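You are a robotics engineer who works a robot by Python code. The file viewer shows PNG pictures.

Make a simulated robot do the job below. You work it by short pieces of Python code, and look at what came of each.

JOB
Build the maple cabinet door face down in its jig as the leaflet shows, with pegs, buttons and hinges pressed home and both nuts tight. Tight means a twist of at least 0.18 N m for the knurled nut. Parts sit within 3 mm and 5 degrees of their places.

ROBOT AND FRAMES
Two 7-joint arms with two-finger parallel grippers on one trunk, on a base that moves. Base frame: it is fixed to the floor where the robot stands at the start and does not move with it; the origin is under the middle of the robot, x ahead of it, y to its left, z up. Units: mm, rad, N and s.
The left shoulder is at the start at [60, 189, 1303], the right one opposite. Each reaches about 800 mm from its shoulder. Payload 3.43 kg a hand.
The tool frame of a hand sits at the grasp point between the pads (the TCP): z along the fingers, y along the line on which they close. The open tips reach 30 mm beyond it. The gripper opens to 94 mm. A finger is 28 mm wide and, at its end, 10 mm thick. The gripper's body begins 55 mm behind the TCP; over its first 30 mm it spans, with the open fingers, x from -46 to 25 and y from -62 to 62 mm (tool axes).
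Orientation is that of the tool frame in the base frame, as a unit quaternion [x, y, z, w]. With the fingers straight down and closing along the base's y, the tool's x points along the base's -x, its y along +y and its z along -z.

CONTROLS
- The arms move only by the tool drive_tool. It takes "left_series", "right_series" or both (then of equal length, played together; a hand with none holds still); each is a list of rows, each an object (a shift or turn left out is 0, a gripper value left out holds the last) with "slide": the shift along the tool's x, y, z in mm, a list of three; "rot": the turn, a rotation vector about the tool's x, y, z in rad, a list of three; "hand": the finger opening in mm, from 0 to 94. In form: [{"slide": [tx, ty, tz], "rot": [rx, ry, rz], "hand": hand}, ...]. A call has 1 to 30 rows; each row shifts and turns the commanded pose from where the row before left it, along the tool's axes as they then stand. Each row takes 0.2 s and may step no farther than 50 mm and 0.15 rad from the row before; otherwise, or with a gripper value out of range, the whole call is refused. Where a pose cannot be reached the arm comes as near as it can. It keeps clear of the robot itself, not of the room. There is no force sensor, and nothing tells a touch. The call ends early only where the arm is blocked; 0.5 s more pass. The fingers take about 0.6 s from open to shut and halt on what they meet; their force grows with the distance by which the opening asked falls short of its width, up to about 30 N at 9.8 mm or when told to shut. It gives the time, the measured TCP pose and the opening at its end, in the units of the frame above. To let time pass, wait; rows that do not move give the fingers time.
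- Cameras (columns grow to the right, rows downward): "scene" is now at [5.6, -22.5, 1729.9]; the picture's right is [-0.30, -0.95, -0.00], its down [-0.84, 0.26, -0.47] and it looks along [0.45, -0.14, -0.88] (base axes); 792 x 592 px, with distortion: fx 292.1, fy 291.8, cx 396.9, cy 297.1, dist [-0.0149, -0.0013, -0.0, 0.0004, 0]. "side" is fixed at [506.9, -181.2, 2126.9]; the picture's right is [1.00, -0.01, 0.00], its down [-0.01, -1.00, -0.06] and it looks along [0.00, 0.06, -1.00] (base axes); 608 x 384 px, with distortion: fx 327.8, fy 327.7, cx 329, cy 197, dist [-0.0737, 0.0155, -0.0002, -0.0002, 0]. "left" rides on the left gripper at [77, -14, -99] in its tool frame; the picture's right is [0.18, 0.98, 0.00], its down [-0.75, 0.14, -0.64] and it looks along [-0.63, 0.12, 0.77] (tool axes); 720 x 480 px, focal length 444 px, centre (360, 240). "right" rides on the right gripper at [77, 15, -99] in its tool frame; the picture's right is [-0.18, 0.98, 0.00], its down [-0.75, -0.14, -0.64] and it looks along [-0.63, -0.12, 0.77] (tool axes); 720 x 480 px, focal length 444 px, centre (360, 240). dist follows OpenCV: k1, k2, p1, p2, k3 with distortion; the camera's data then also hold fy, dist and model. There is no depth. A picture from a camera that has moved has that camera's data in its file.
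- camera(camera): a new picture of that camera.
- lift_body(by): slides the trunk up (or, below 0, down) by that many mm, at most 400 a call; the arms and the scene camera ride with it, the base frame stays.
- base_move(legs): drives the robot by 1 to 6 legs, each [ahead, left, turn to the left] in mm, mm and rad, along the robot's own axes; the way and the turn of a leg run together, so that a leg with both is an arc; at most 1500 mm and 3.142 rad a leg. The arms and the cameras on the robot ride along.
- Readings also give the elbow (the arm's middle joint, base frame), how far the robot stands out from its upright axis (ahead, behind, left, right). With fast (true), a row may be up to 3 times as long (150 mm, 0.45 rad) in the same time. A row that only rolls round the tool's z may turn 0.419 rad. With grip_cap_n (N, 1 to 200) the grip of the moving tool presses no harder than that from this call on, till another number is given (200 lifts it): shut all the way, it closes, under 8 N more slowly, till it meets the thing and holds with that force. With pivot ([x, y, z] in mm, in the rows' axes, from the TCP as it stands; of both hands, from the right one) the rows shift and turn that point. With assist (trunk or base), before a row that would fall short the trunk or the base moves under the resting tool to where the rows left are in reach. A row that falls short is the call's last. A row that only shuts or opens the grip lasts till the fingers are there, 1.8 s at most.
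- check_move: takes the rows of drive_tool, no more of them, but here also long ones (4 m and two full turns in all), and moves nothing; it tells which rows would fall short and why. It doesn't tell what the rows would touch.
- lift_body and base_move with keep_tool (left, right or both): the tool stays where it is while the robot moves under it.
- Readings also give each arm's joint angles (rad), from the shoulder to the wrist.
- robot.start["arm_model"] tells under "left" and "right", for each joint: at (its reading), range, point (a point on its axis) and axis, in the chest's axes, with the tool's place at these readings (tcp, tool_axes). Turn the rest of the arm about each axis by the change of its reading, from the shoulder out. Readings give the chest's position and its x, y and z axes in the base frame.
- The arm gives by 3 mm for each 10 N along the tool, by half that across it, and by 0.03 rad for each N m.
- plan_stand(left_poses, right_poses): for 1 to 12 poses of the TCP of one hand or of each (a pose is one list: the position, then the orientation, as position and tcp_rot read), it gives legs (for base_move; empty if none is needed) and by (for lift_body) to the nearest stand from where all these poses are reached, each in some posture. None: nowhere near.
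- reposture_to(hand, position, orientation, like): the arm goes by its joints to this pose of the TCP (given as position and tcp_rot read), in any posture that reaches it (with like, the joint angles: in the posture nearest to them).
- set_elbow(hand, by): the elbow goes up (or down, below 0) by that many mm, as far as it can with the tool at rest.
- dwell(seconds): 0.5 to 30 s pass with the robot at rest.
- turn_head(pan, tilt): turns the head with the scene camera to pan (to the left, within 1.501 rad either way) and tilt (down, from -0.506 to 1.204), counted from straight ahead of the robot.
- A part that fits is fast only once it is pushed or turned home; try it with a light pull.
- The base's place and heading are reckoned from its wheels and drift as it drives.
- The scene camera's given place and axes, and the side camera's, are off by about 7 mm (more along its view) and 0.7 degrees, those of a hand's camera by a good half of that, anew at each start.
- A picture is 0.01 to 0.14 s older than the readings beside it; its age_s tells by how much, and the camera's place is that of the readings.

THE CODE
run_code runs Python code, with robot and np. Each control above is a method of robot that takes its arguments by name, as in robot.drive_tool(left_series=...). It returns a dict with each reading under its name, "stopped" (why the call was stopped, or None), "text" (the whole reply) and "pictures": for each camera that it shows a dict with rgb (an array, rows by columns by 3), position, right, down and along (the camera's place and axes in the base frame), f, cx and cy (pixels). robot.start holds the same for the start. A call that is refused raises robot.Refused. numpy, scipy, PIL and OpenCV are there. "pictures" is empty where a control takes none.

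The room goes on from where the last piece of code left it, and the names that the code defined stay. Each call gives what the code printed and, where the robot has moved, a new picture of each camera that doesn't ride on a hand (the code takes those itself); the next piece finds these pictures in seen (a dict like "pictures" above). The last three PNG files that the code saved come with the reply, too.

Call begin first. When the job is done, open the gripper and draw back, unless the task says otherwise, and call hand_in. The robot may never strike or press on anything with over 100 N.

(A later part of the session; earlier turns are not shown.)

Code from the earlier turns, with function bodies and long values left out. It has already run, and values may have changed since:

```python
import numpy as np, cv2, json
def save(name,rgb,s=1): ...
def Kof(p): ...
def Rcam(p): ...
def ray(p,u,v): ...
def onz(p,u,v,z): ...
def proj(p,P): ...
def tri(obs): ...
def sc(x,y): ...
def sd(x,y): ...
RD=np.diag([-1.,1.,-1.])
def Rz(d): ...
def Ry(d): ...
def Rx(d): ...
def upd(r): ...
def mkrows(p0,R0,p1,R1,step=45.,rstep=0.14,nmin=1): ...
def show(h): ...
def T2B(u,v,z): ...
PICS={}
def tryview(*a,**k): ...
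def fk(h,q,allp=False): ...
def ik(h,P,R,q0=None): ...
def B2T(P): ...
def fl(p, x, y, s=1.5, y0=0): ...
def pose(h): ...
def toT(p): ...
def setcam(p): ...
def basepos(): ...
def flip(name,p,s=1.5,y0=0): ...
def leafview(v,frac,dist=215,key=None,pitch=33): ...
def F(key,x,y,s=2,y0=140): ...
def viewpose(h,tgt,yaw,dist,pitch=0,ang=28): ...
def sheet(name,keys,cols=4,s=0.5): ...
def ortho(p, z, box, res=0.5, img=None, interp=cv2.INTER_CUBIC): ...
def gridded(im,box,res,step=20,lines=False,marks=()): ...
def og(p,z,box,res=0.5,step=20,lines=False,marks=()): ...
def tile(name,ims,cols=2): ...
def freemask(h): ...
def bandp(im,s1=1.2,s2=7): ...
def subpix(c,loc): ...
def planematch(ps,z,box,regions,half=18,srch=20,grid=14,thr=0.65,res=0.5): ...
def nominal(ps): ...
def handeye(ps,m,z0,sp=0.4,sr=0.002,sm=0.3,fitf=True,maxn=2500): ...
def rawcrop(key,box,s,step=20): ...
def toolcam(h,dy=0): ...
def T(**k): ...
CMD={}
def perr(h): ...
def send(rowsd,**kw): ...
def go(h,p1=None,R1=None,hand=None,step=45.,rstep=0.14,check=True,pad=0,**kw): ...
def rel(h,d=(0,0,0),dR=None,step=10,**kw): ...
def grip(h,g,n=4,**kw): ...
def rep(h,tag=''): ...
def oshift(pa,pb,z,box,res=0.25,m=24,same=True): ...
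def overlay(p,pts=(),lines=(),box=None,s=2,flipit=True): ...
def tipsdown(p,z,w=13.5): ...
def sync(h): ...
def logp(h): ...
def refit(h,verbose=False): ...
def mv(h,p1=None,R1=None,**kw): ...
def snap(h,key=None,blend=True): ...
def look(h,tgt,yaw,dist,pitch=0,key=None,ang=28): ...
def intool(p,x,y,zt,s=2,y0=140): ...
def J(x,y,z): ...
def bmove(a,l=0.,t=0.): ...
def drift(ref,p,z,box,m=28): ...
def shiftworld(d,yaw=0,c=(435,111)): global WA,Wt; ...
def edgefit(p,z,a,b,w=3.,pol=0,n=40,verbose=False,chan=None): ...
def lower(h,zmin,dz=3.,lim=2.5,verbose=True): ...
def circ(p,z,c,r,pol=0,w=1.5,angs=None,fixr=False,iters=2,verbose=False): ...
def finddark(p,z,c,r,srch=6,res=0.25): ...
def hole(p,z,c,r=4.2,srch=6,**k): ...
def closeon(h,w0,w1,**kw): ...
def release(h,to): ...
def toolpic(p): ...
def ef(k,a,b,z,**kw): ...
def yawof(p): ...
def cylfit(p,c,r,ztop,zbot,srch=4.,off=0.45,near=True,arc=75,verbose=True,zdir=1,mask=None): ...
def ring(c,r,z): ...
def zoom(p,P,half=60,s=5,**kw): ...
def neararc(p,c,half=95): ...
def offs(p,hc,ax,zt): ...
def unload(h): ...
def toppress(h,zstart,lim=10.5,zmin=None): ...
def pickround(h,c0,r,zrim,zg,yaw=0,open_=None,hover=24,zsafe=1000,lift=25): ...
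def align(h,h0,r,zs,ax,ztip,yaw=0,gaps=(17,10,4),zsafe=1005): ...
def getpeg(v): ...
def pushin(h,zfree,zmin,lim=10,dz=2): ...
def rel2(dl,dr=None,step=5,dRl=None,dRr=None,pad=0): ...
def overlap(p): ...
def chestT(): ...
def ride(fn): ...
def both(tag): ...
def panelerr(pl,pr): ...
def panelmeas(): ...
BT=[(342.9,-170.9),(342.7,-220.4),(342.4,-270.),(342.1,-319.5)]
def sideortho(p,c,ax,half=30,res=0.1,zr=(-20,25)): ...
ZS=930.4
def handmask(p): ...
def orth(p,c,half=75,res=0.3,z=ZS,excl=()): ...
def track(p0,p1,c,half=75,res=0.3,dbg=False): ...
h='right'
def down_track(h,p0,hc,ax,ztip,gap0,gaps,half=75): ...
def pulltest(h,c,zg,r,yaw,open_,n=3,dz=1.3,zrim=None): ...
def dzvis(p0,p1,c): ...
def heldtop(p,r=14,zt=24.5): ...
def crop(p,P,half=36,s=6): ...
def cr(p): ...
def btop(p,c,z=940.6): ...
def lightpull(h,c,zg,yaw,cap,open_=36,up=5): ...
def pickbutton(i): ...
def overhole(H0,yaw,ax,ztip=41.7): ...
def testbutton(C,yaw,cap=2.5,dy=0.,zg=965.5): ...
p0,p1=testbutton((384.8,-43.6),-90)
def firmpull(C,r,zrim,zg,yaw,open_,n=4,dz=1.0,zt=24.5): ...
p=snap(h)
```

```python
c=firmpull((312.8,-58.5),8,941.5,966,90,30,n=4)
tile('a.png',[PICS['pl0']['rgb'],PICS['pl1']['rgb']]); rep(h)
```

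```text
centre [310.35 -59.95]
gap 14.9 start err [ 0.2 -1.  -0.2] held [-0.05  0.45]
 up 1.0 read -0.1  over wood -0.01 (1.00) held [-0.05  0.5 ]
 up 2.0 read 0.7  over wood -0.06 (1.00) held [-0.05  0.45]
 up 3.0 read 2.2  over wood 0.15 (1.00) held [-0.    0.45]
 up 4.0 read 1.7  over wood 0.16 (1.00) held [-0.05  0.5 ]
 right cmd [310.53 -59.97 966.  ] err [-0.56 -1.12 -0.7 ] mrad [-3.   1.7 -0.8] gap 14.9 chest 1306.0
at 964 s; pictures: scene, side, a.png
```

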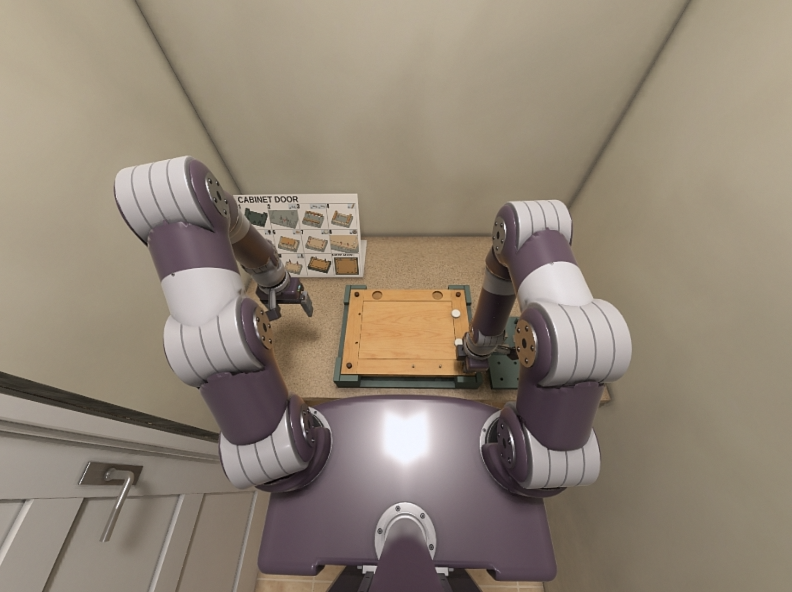

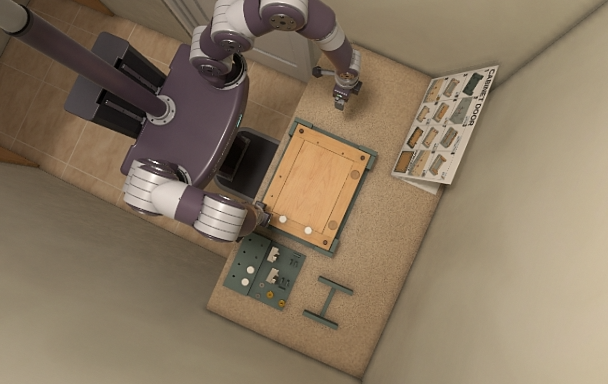

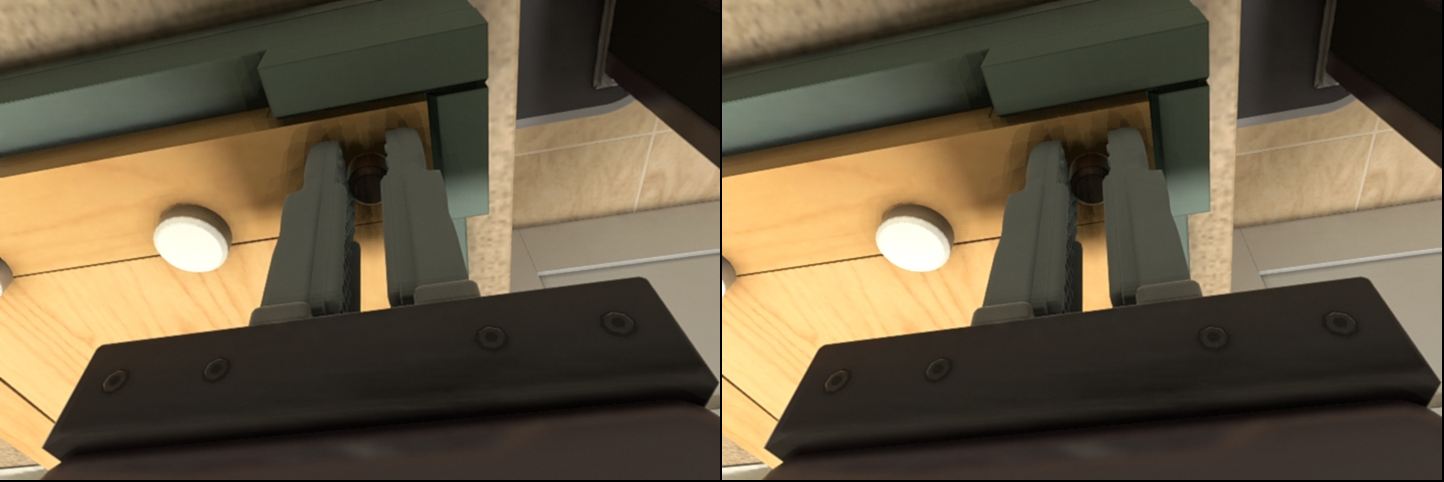

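```python
release(h,30); rel(h,(0,0,45),step=10)
c=firmpull((485.2,-44.5),14,939.2,965.5,90,38,n=4)
tile('a.png',[PICS['pl0']['rgb'],PICS['pl1']['rgb']]); rep(h)
```

```text
centre [483.65 -44.8 ]
gap 26.5 start err [1.  1.4 1.3] held [0.15 0.15]
 up 1.0 read 1.3  over wood 0.00 (1.00) held [0.2  0.15]
 up 2.0 read 1.3  over wood -0.49 (0.98) held [0.15 0.15]
 up 3.0 read 0.3  over wood -0.14 (0.97) held [0.15 0.25]
 up 4.0 read 3.8  over wood 3.99 (0.94) held [0.15 0.25]
 right cmd [482.94 -44.93 965.5 ] err [-0.58 -0.17  0.9 ] mrad [-1.7 -6.3 -1.2] gap 26.2 chest 1306.2
at 975 s; pictures: scene, side, a.png
```

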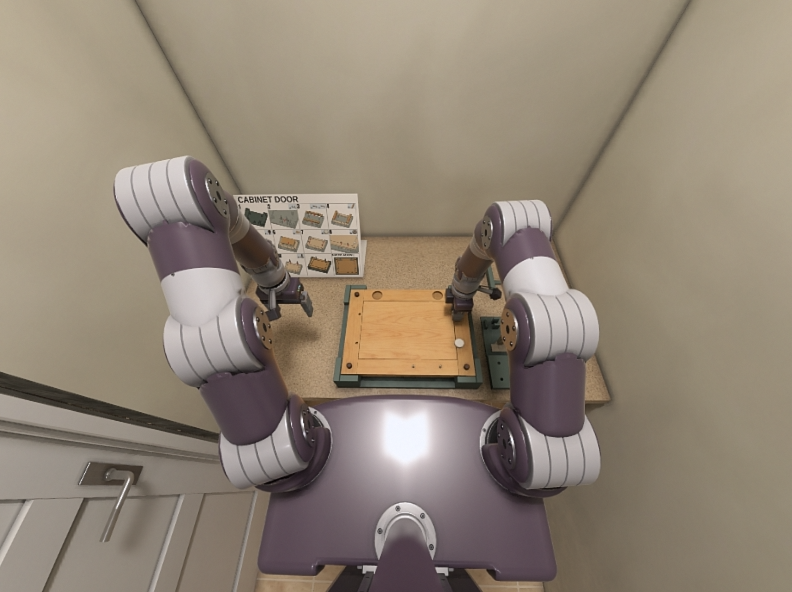

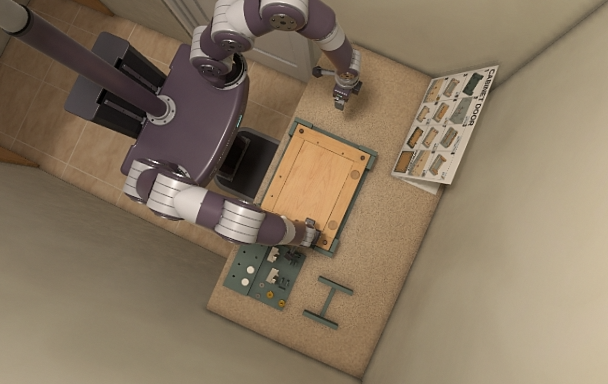

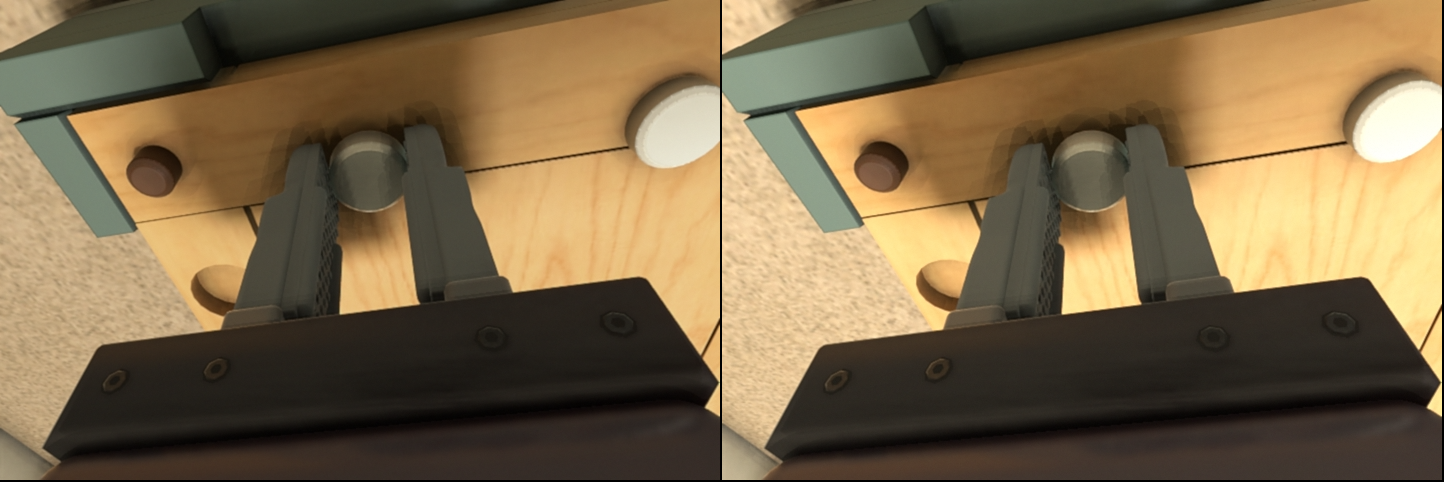

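```python
release(h,38); rel(h,(0,0,40),step=10)
def relpos(p0,p1,c):
    q,_=track(p0,p1,c); 
    a=cylfit(p0,c,14,939.2,931,near=True,arc=80,srch=3,verbose=False); b=cylfit(p1,c,14,939.2,931,near=True,arc=80,srch=3,verbose=False)
    return (b-a)-(q-np.array(c))
def playtest(C,yaw=90,open_=38,inter=1.3,reps=1):
    R=Rz(yaw)@RD
    mv(h,[*C,1005],R,hand=open_); mv(h,[*C,986],R,step=10,pad=1)
    p=snap(h); c=cylfit(p,C,14,939.2,931,near=False,arc=100,srch=4,verbose=False); d=np.r_[c,0]-p['tp']; d[2]=0
    assert np.linalg.norm(d)<4
    rel(h,d+[0,0,-8],step=8); rel(h,(0,0,966-CMD[h][0][2]),step=6); ps=[]; a=open_/2-14+inter
    for k in range(2*reps+1):
        s=1 if k%2==0 else -1
        rel(h,R[:,1]*s*a,step=2); rel(h,-R[:,1]*s*a,step=4); ps.append(snap(h))
    out=[relpos(ps[k],ps[k+1],c) for k in range(len(ps)-1)]
    print('play',[o.round(2) for o in out]); rel(h,(0,0,25),step=10); return ps
import io,contextlib
ps=playtest((384.5,-44))
tile('a.png',[ps[0]['rgb'],ps[1]['rgb']])
```

```text
track shift [-1.07 -0.07] scale%% 0.93 ncc 0.82
  track shift [ 1.7  -0.17] scale%% 0.41 ncc 0.86
play [array([-0.31,  0.61]), array([-0.12,  0.21])]
at 988 s; pictures: scene, side, a.png
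```

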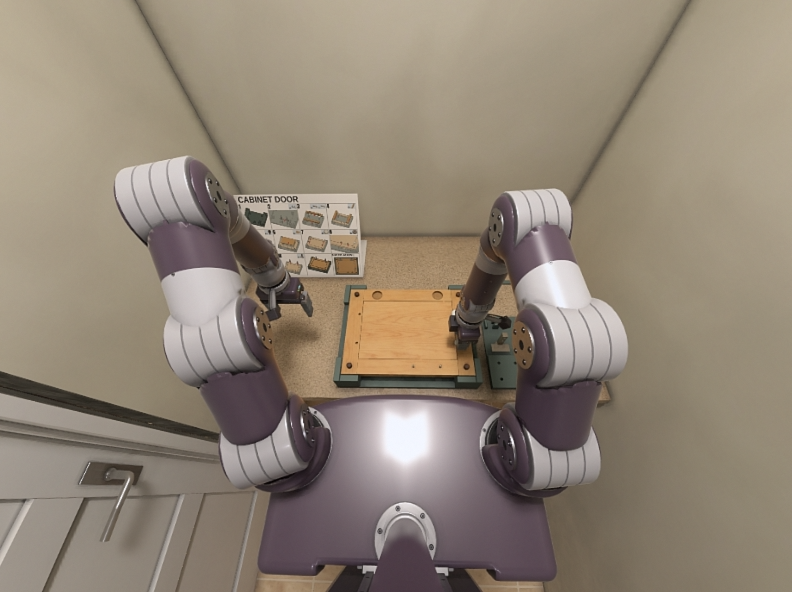

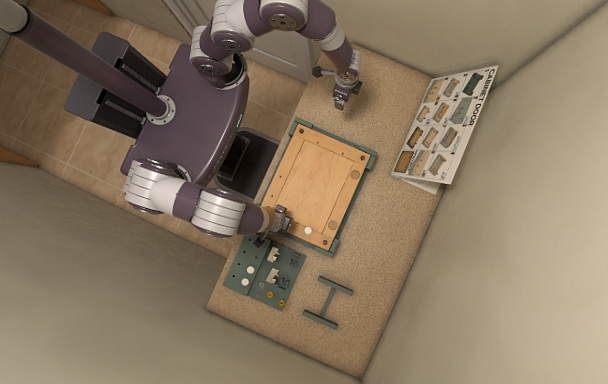

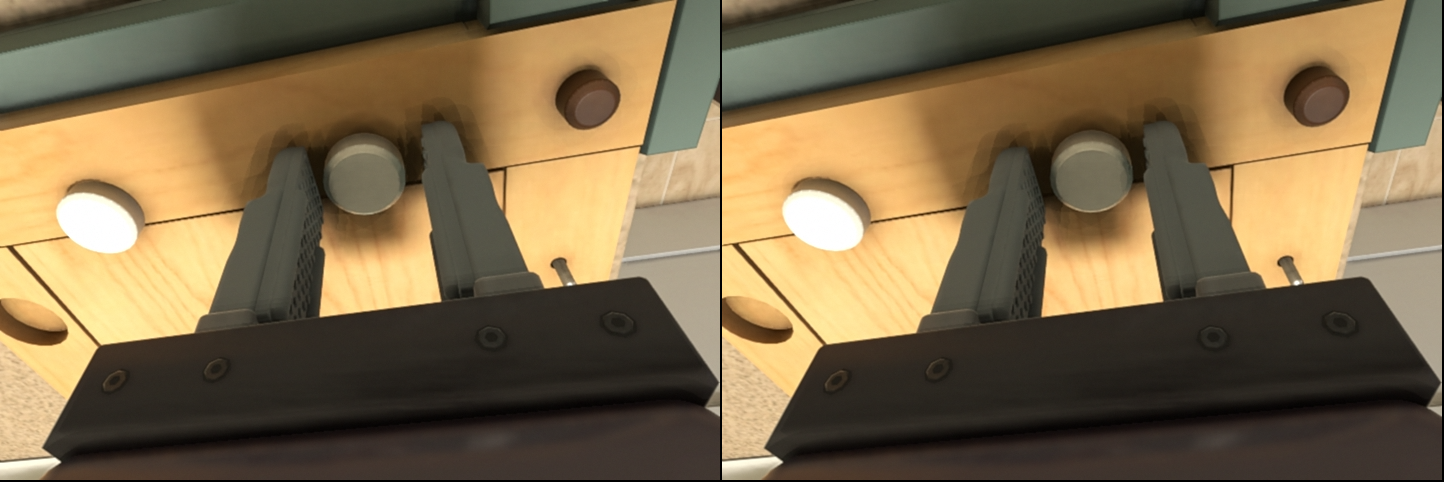

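```python
R=Rz(-90)@RD
mv(h,[384.5,-44,1010],Rz(0)@RD,hand=38); mv(h,[384.5,-44,1005],R); mv(h,[384.5,-44,986],R,step=10,pad=1)
p=snap(h); c=cylfit(p,(384.5,-44),14,939.2,931,near=False,arc=100,srch=4); d=np.r_[c,0]-p['tp']; d[2]=0
rel(h,d+[0,0,-8],step=8); rel(h,(0,0,965.8-CMD[h][0][2]),step=6); g=closeon(h,34,28)
rel(h,(0,0,14),step=3); rel(h,(0,0,25),step=8,pad=1)
p0=snap(h,'r0b'); ax=cylfit(toolpic(p0),(0,0),14,25.3,33.3,near=True,arc=60,srch=3,zdir=-1)
hc,rr,e=hole(p0,ZS,c,r=4.0,srch=5,verbose=True)
d,p,c=down_track(h,p0,hc,ax,43,CMD[h][0][2]-ZS-43,(18,9,3))
def cycle(zpress,ztop=968.5,dz=0.6):
    rel(h,(0,0,zpress-CMD[h][0][2]),step=1.5,pad=2); pr_=snap(h); e=perr(h)[0]
    rel(h,(0,0,964.3-CMD[h][0][2]),step=1.5); pref=snap(h); out=[]
    while CMD[h][0][2]<971:
        rel(h,(0,0,dz),step=1); p=snap(h); x,q=dzvis(pref,p,c); out.append((float(round(CMD[h][0][2],1)),float(round(x[2],1))))
        if x[2]>2.5: break
    print('pressed to lag',e.round(1),'then',out)
cycle(964.3)
cycle(957)
```

```text
cyl [383.45 -44.55] score 2.31
cyl [1.   0.05] score 2.08
circle [382.51 -44.66] r 3.89 med 0.04
 off [ 0.02 -1.3 ]
  track shift [ 1.01 -0.18] scale%% 0.14 ncc 0.99
 off [0.14 0.09]
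  track shift [0.69 0.06] scale%% -0.29 ncc 0.99
 off [-0.1  -0.05]
  track shift [0.79 0.68] scale%% 0.06 ncc 0.96
 final off [0.15 0.16] z 976.4
pressed to lag [-0.7  1.7  1.6] then [(964.9, -0.0), (965.5, 0.1), (966.1, 0.1), (966.7, 0.0), (967.3, 0.0), (967.9, 0.1), (968.5, 3.2)]
pressed to lag [0.9 1.6 7.8] then [(964.9, 0.2), (965.5, 0.3), (966.1, 1.3), (966.7, 2.9)]
at 1013 s; pictures: scene, side
```

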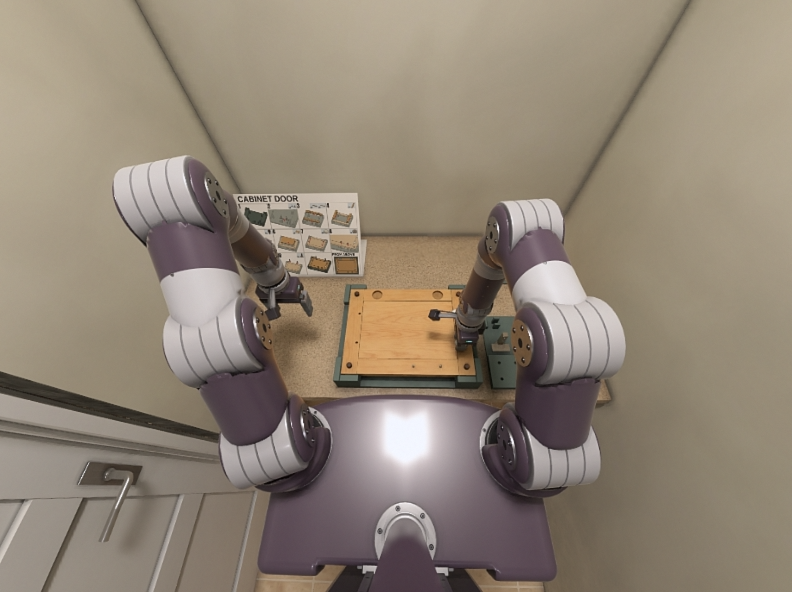

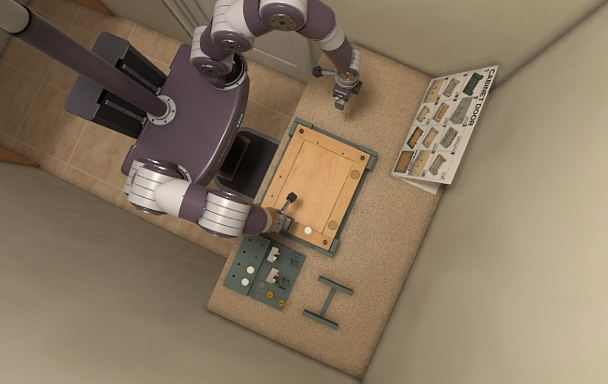

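```python
def cycle2(name,zup,zpress,z0=964.5,dz=0.6):
    rel(h,(0,0,zup-CMD[h][0][2]),step=3,pad=1)
    rel(h,(0,0,min(zup,972)-CMD[h][0][2]),step=2)
    if CMD[h][0][2]>971 and perr(h)[0][2]>2.2: print('caught'); return
    rel(h,(0,0,zpress-CMD[h][0][2]),step=1.5,pad=2); e=perr(h)[0]
    if z0>zpress: rel(h,(0,0,z0-CMD[h][0][2]),step=1.5)
    pref=snap(h); out=[]
    while CMD[h][0][2]<974:
        rel(h,(0,0,dz),step=1); p=snap(h); x,q=dzvis(pref,p,c); out.append((CMD[h][0][2],x[2]))
        if x[2]>3.5: break
    o=np.array(out); print(name,'lag',e.round(1),'cmd-vis',(o[:,0]-o[:,1]).round(1),'vis',o[:,1].round(1))
cycle2('air',972,967.5,z0=967.5)
cycle2('part touch',970,964)
cycle2('full touch',979,964)
cycle2('part press',970,959)
cycle2('full press',979,959)
```

```text
air lag [-0.5  1.4  0.4] cmd-vis [968.  968.5 968.1 967.9 967.5 967.9 967.6] vis [0.1 0.2 1.2 2.  3.  3.2 4.1]
part touch lag [0.6 1.9 1.5] cmd-vis [965.1 964.7 965.  965.6 965.2 964.9 964.8] vis [-0.   1.   1.2  1.2  2.3  3.2  3.9]
full touch lag [1.6 1.4 1.2] cmd-vis [964.2 964.4 964.2 964.  964.6 964.1] vis [0.9 1.3 2.1 3.  2.9 4. ]
part press lag [-0.2  2.   6. ] cmd-vis [965.1 965.6 963.3 964.1 964.5 964.1] vis [-0.   0.1  3.   2.8  3.   4. ]
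full press lag [0.5 1.3 6.6] cmd-vis [965.1 962.8 963.3 963.8 964.1 963. ] vis [0.  2.9 3.  3.1 3.4 5.1]
at 1045 s; pictures: scene, side
```

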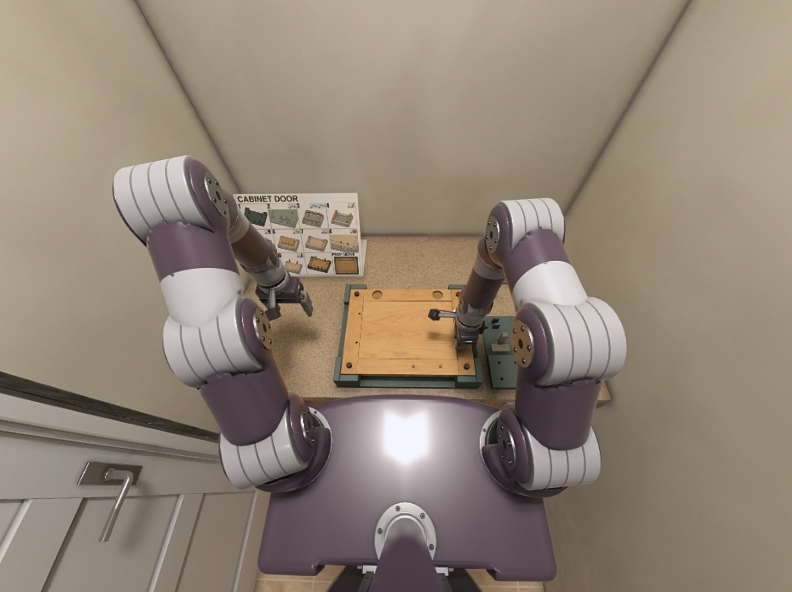

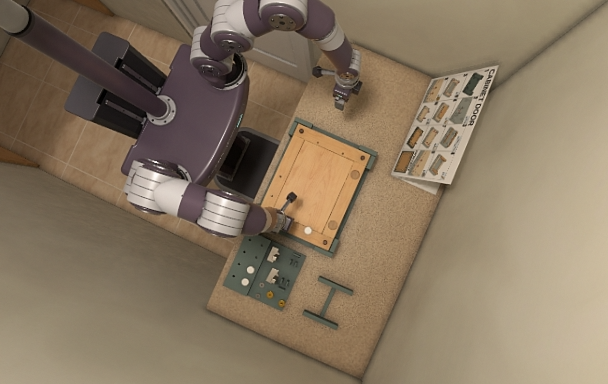

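```python
rel(h,(0,0,958.5-CMD[h][0][2]),step=1.5,pad=2); rep(h); unload(h); release(h,38); rel(h,(0,0,25),step=8)
mv(h,[425,-48,990],Rz(-90)@RD,hand=10)
c=np.array([425,-48.])
cycle2('bare press',970,957.5,z0=963.3)
cycle2('bare press',970,957.5,z0=963.3)
cycle2('bare press',970,957.5,z0=963.3)
rel(h,(0,0,30),step=10)
```

```text
right cmd [383.29 -45.73 958.5 ] err [1.25 1.75 7.4 ] mrad [ 1.5  1.4 -1.9] gap 26.4 chest 1303.8
bare press lag [-0.7  1.3  6.1] cmd-vis [963.8 963.9 963.1 963.3 964.  963.6 963.6] vis [0.1 0.6 2.  2.4 2.3 3.3 3.9]
bare press lag [0.9 0.2 6.4] cmd-vis [963.9 964.2 964.  963.8 964.2 963.9 964.  964.3] vis [0.  0.3 1.1 1.9 2.1 3.  3.5 3.8]
bare press lag [-0.2  1.2  6.6] cmd-vis [963.6 963.9 964.5 963.8 964.5 964.2 964.1 964.3] vis [0.3 0.6 0.6 1.9 1.8 2.7 3.4 3.8]
at 1075 s; pictures: scene, side
```

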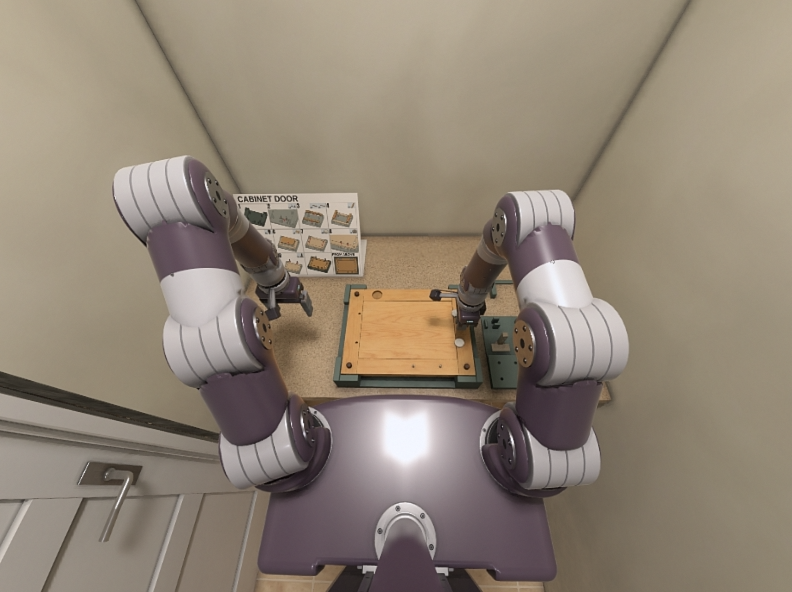

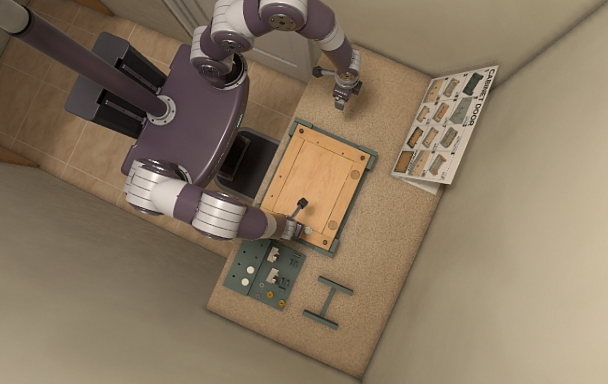

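```python
def pressbutton(C,yaw):
    R=Rz(yaw)@RD
    mv(h,[*C,1005],R,hand=38); mv(h,[*C,988],R,step=10,pad=1)
    p=snap(h); c=cylfit(p,C,14,939.2,931,near=False,arc=100,srch=4); d=np.r_[c,0]-p['tp']; d[2]=0
    assert np.linalg.norm(d)<4
    rel(h,d,step=4); grip(h,0); rel(h,(0,0,976-CMD[h][0][2]),step=5); zs=[]
    for i in range(8):
        rel(h,(0,0,-2),step=1.5); e=perr(h)[0]; zs.append((float(round(pose(h)[0][2],1)),float(round(e[2],1))))
        if e[2]>6.5: break
    robot.dwell(seconds=0.5); print('press',zs,e.round(1))
    rel(h,(0,0,e[2]+2),step=1.2); rel(h,(0,0,28),step=10); return c
pressbutton((383.5,-44.5),-90); pressbutton((484,-44.5),-90)
mv(h,np.array([400,-150.,1030.]),Rz(0)@RD,hand=39)
def pickbutton(i):
    z1,zr,p=pickround('right',BT[i],14,888.3,912.3,yaw=0,open_=39)
    ax=cylfit(toolpic(p),(0,0),14,24.7,32.7,near=True,arc=60,srch=3,zdir=-1); print('zr',round(zr,1),'ax',ax)
    return ax,zr
ax,zr=pickbutton(2)
tile('a.png',[PICS['pk2']['rgb'],PICS['pk3']['rgb']])
```

```text
cyl [383.3  -44.65] score 2.32
press [(974.4, 0.4), (974.3, 2.3), (974.3, 4.3), (974.2, 6.2), (974.2, 8.2)] [-0.   1.3  8.2]
cyl [483.05 -44.95] score 2.34
press [(974.5, 0.5), (974.4, 2.4), (974.4, 4.4), (974.3, 6.3), (974.3, 8.3)] [-0.1  0.4  8.3]
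cyl [ 341.55 -270.2 ] score 2.54
pick corr [-1.3  -0.56  0.  ]
grasp right cmd [ 341.17 -270.49  912.3 ] err [-0.46  0.42 -0.2 ] mrad [-0.2  0.1  1.8] gap 26.6 chest 1303.8
cyl [-0.55 -0.45] score 1.33
zr 23.9 ax [-0.55 -0.45]
at 1111 s; pictures: scene, side, a.png
```

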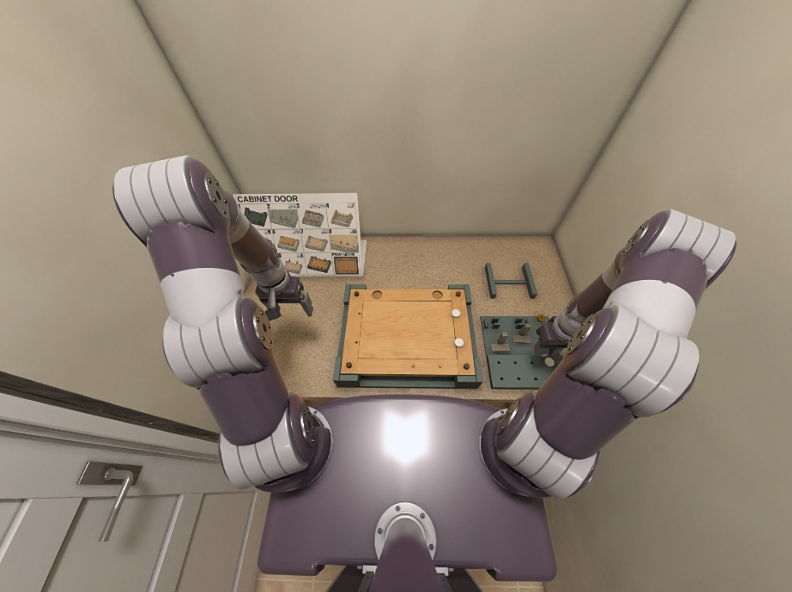

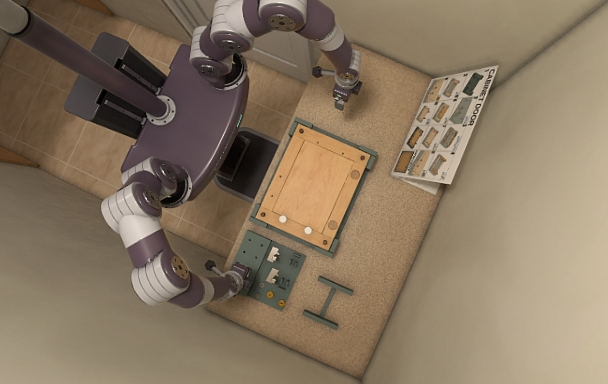

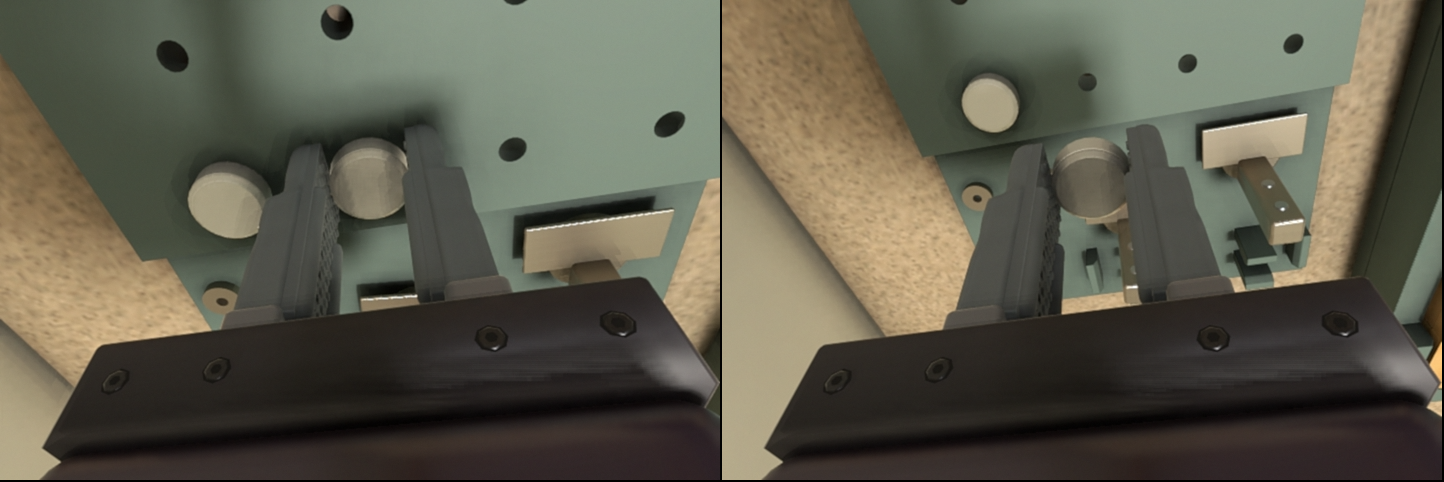

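```python
mv('left',np.array([400,500,1100.]),Rz(0)@RD)
mv(h,np.array([400,0,1040.]),Rz(45)@RD)
d,p,c,p0=overhole((383,264.),90,ax,ztip=42.5)
tile('a.png',[p0['rgb'],p['rgb']]); show(h)
```

```text
circle [385.3  261.55] r 3.89 med 0.04
 off [ 2.05 -3.38]
  track shift [-0.02  0.27] scale%% -0.01 ncc 0.99
 off [-0.03  0.29]
  track shift [-0.41 -0.11] scale%% -0.08 ncc 0.97
 off [-0.21 -0.29]
  track shift [ 0.14 -0.03] scale%% 0.01 ncc 0.98
 final off [0.01 0.4 ] z 976.4
right p [385.24 260.59 977.1 ] z [-0.001, -0.002, -1.0] y [-1.0, -0.001, 0.001] gap 26.6 q [-0.827, 0.913, 0.445, 1.269, 0.002, 0.513, -0.75] elb [303.0, 15.5, 1403.3] chest z 1303.9
at 1120 s; pictures: scene, side, a.png
```

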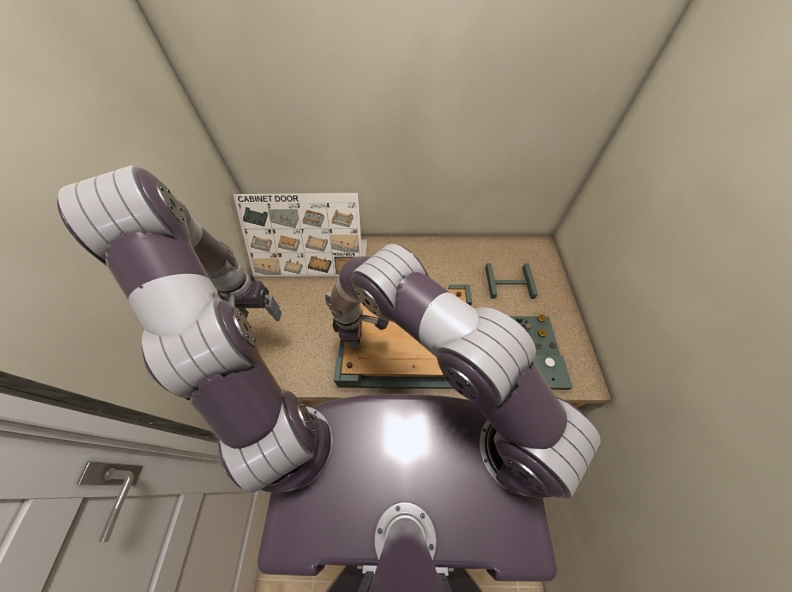

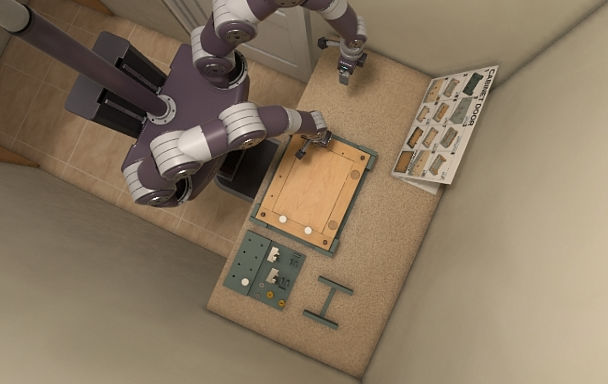

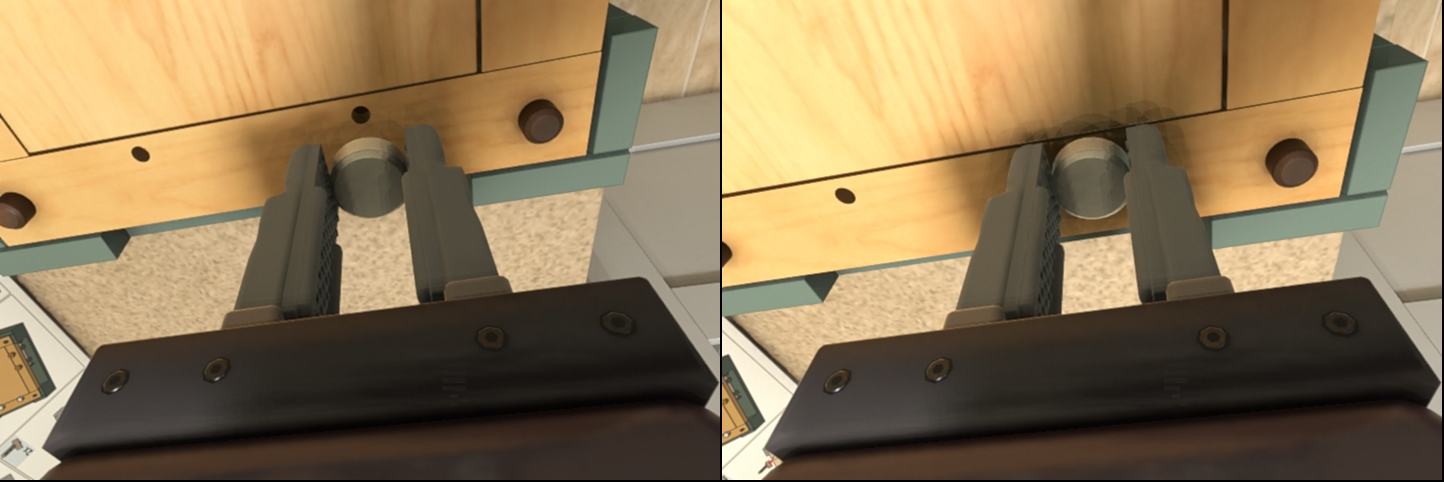

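```python
z=pushin(h,970,950,lim=5.5); assert z<967.5
unload(h); release(h,38); rel(h,(0,0,30),step=8)
c3=pressbutton(tuple(c),90); pa=snap(h)
mv(h,np.array([400,0,1040.]),Rz(45)@RD,hand=39); mv(h,np.array([360,-250.,1030.]),Rz(0)@RD)
ax,zr=pickbutton(3)
mv(h,np.array([400,0,1040.]),Rz(45)@RD)
d,p,c,p0=overhole((485.3,262.),90,ax,ztip=42.5)
tile('a.png',[p0['rgb'],p['rgb']]); show(h)
```

```text
push (z, lag): [(974.5, 0.7), (972.5, 0.7), (970.7, 0.9), (967.3, -0.5), (967.2, 1.4), (964.1, 0.3), (963.6, 1.8), (963.6, 3.8), (963.6, 5.8)]
cyl [384.03 261.52] score 2.34
press [(974.7, 0.7), (974.3, 2.3), (974.2, 4.2), (974.2, 6.2), (974.2, 8.2)] [0.  1.1 8.2]
cyl [ 341.6 -319.9] score 2.58
pick corr [-0.27 -0.7   0.  ]
grasp right cmd [ 341.85 -320.14  912.3 ] err [ 0.54 -0.01  0.1 ] mrad [1.3 2.8 3.6] gap 26.3 chest 1309.3
cyl [-0.5 -0. ] score 1.55
zr 24.0 ax [-0.5 -0. ]
circle [483.73 260.92] r 3.91 med 0.04
 off [-1.5  -1.66]
  track shift [1.12 0.88] scale%% -0.34 ncc 0.99
 off [-0.12  0.91]
  track shift [1.1  0.65] scale%% -0.28 ncc 0.98
 off [-0.16 -0.35]
  track shift [0.59 0.16] scale%% -0.16 ncc 0.98
 final off [-0.01  0.13] z 976.2
right p [484.97 260.56 976.3 ] z [0.002, -0.004, -1.0] y [-1.0, -0.001, -0.002] gap 26.3 q [-0.689, 1.197, 0.265, 0.902, -0.005, 0.775, -0.883] elb [335.5, -23.8, 1351.1] chest z 1309.8
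at 1160 s; pictures: scene, side, a.png
```

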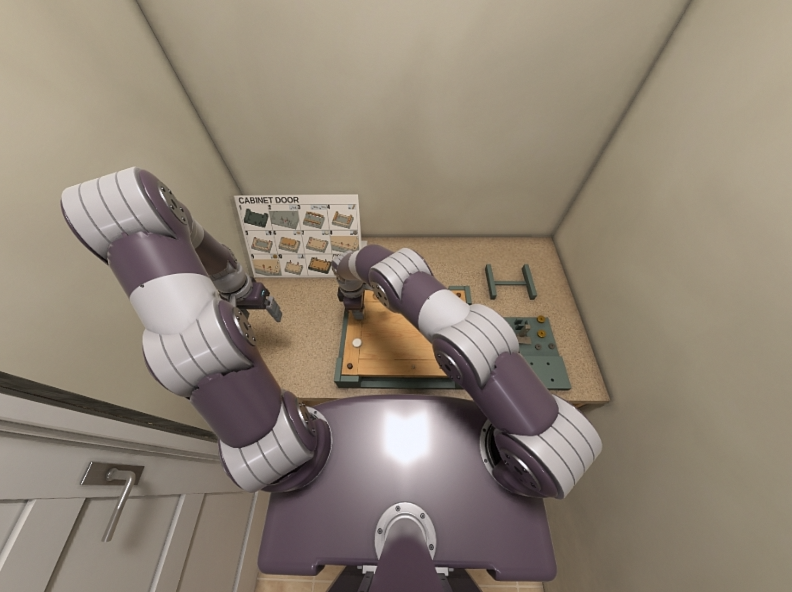

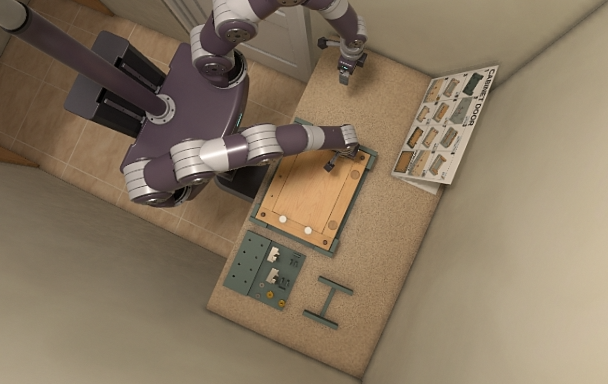

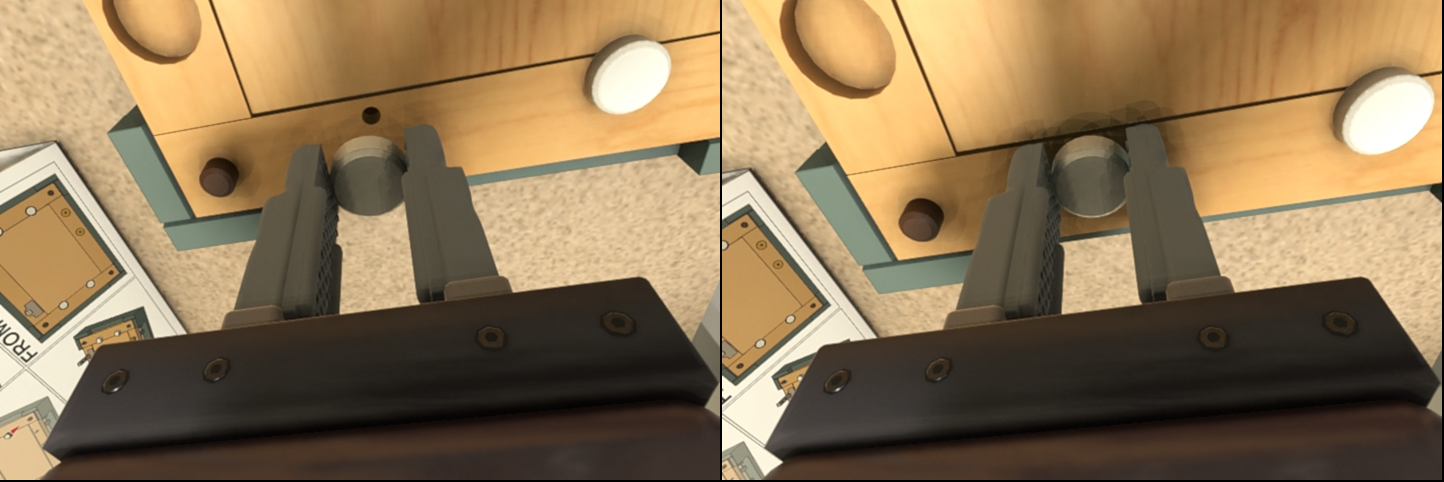

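```python
z=pushin(h,970,950,lim=5.5); assert z<967.5
unload(h); release(h,38); rel(h,(0,0,30),step=8)
c4=pressbutton(tuple(c),90); grip(h,38); pa=snap(h)
mv(h,np.array([400,0,1040.]),Rz(45)@RD,hand=50); mv(h,np.array([420,-335.,1010.]),Rz(0)@RD); p1=snap(h,'w1')
mv(h,np.array([490,-335.,1010.]),Rz(0)@RD); p2=snap(h,'w2')
tile('a.png',[pa['rgb'],p1['rgb']])
tile('b.png',[np.array(og(p1,870.3,(370,470,-385,-225),res=0.25,step=10)),np.array(og(p2,879,(430,530,-385,-225),res=0.25,step=10))])
```

```text
push (z, lag): [(973.8, -0.3), (972.6, 0.5), (969.9, -0.2), (968.8, 0.7), (965.1, -1.0), (964.3, 0.2), (963.8, 1.7), (963.8, 3.7), (964.0, 5.9)]
cyl [484.63 261.56] score 2.35
press [(974.9, 0.9), (974.6, 2.6), (974.6, 4.6), (974.5, 6.5), (974.5, 8.5)] [1.3 0.  8.5]
at 1185 s; pictures: scene, side, a.png, b.png
```

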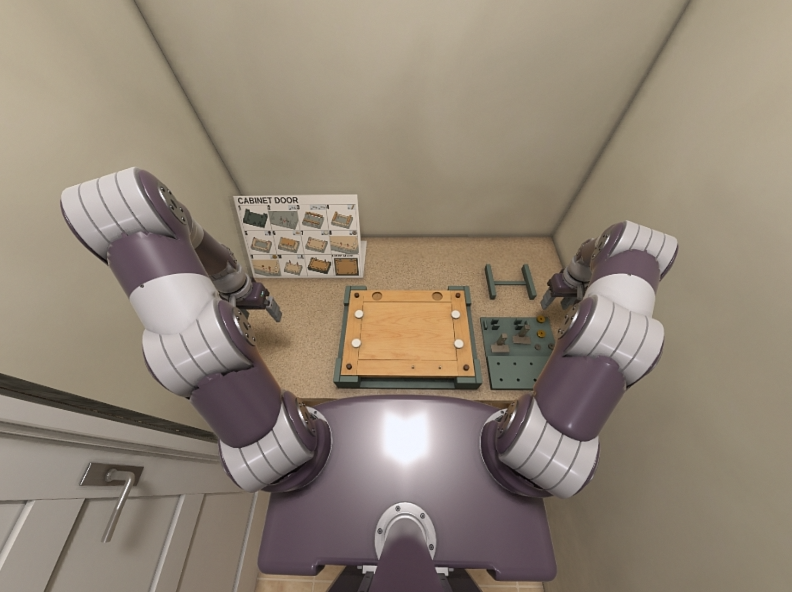

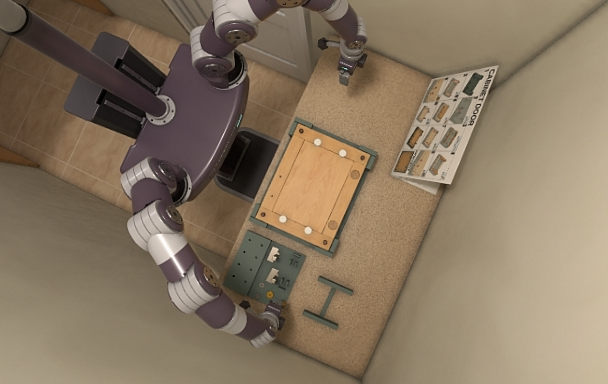

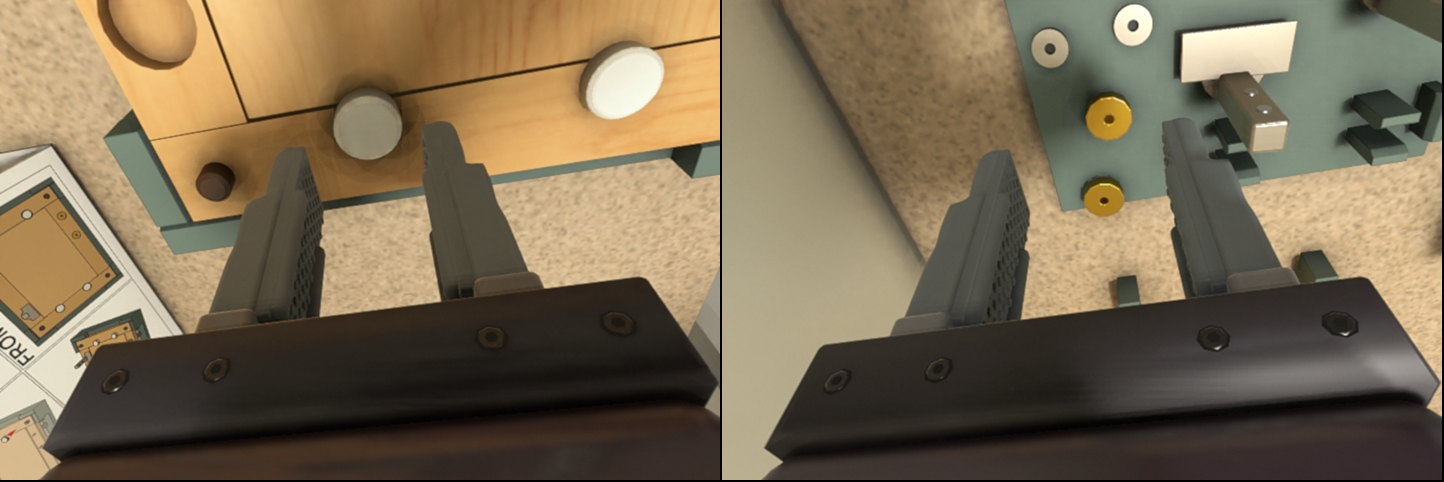

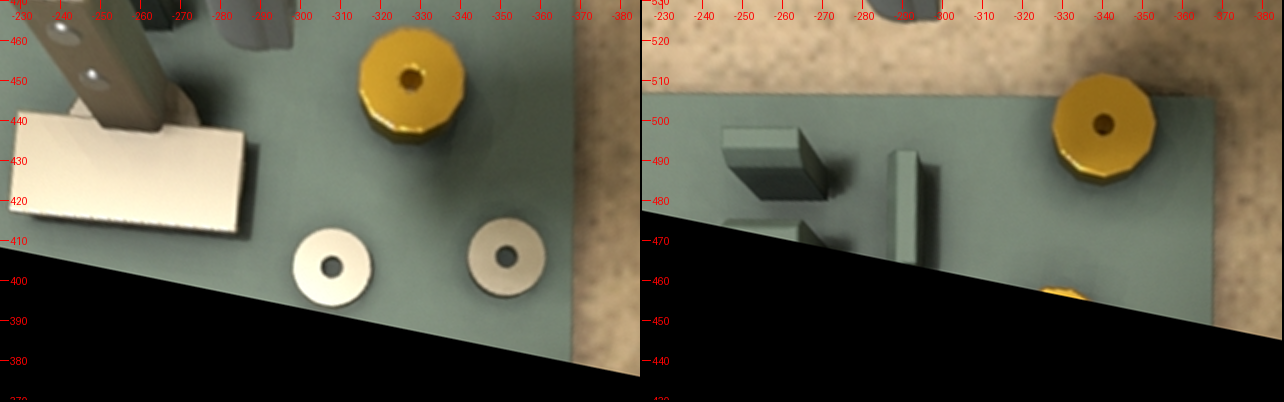

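```python
W1=(403.5,-308.); W2=(406,-351.5)
mv(h,np.array([*W1,1010.]),Rz(90)@RD,hand=28); pa=snap(h,'w3')
mv(h,np.array([*W1,935.]),Rz(90)@RD,step=20,pad=1); pb=snap(h,'w4')
for z in (869,870.3,872):
    print(z,[ (circ(p,z,W1,9.7,pol=0,w=2.0)[0].round(2),round(circ(p,z,W1,9.7,pol=0,w=2.0)[1],2)) for p in (PICS['w1'],pa,pb)])
tile('a.png',[pb['rgb'],zoom(pb,[*W1,870],48,5)])
show(h)
```

```text
869 [(array([ 403.66, -307.79]), np.float64(9.68)), (array([ 402.65, -308.64]), np.float64(9.79)), (array([ 402.91, -307.96]), np.float64(9.68))]
870.3 [(array([ 403.32, -307.86]), np.float64(9.63)), (array([ 402.59, -309.07]), np.float64(9.73)), (array([ 402.8 , -308.57]), np.float64(9.61))]
872 [(array([ 402.88, -307.95]), np.float64(9.56)), (array([ 402.5 , -309.62]), np.float64(9.67)), (array([ 402.67, -309.37]), np.float64(9.51))]
right p [ 402.43 -308.06  935.4 ] z [0.003, -0.002, -1.0] y [-1.0, 0.001, -0.003] gap 28.0 q [0.625, 0.888, 0.606, 1.332, 0.002, 0.311, -2.201] elb [176.9, -347.7, 1388.4] chest z 1310.2
at 1189 s; pictures: scene, side, a.png
```

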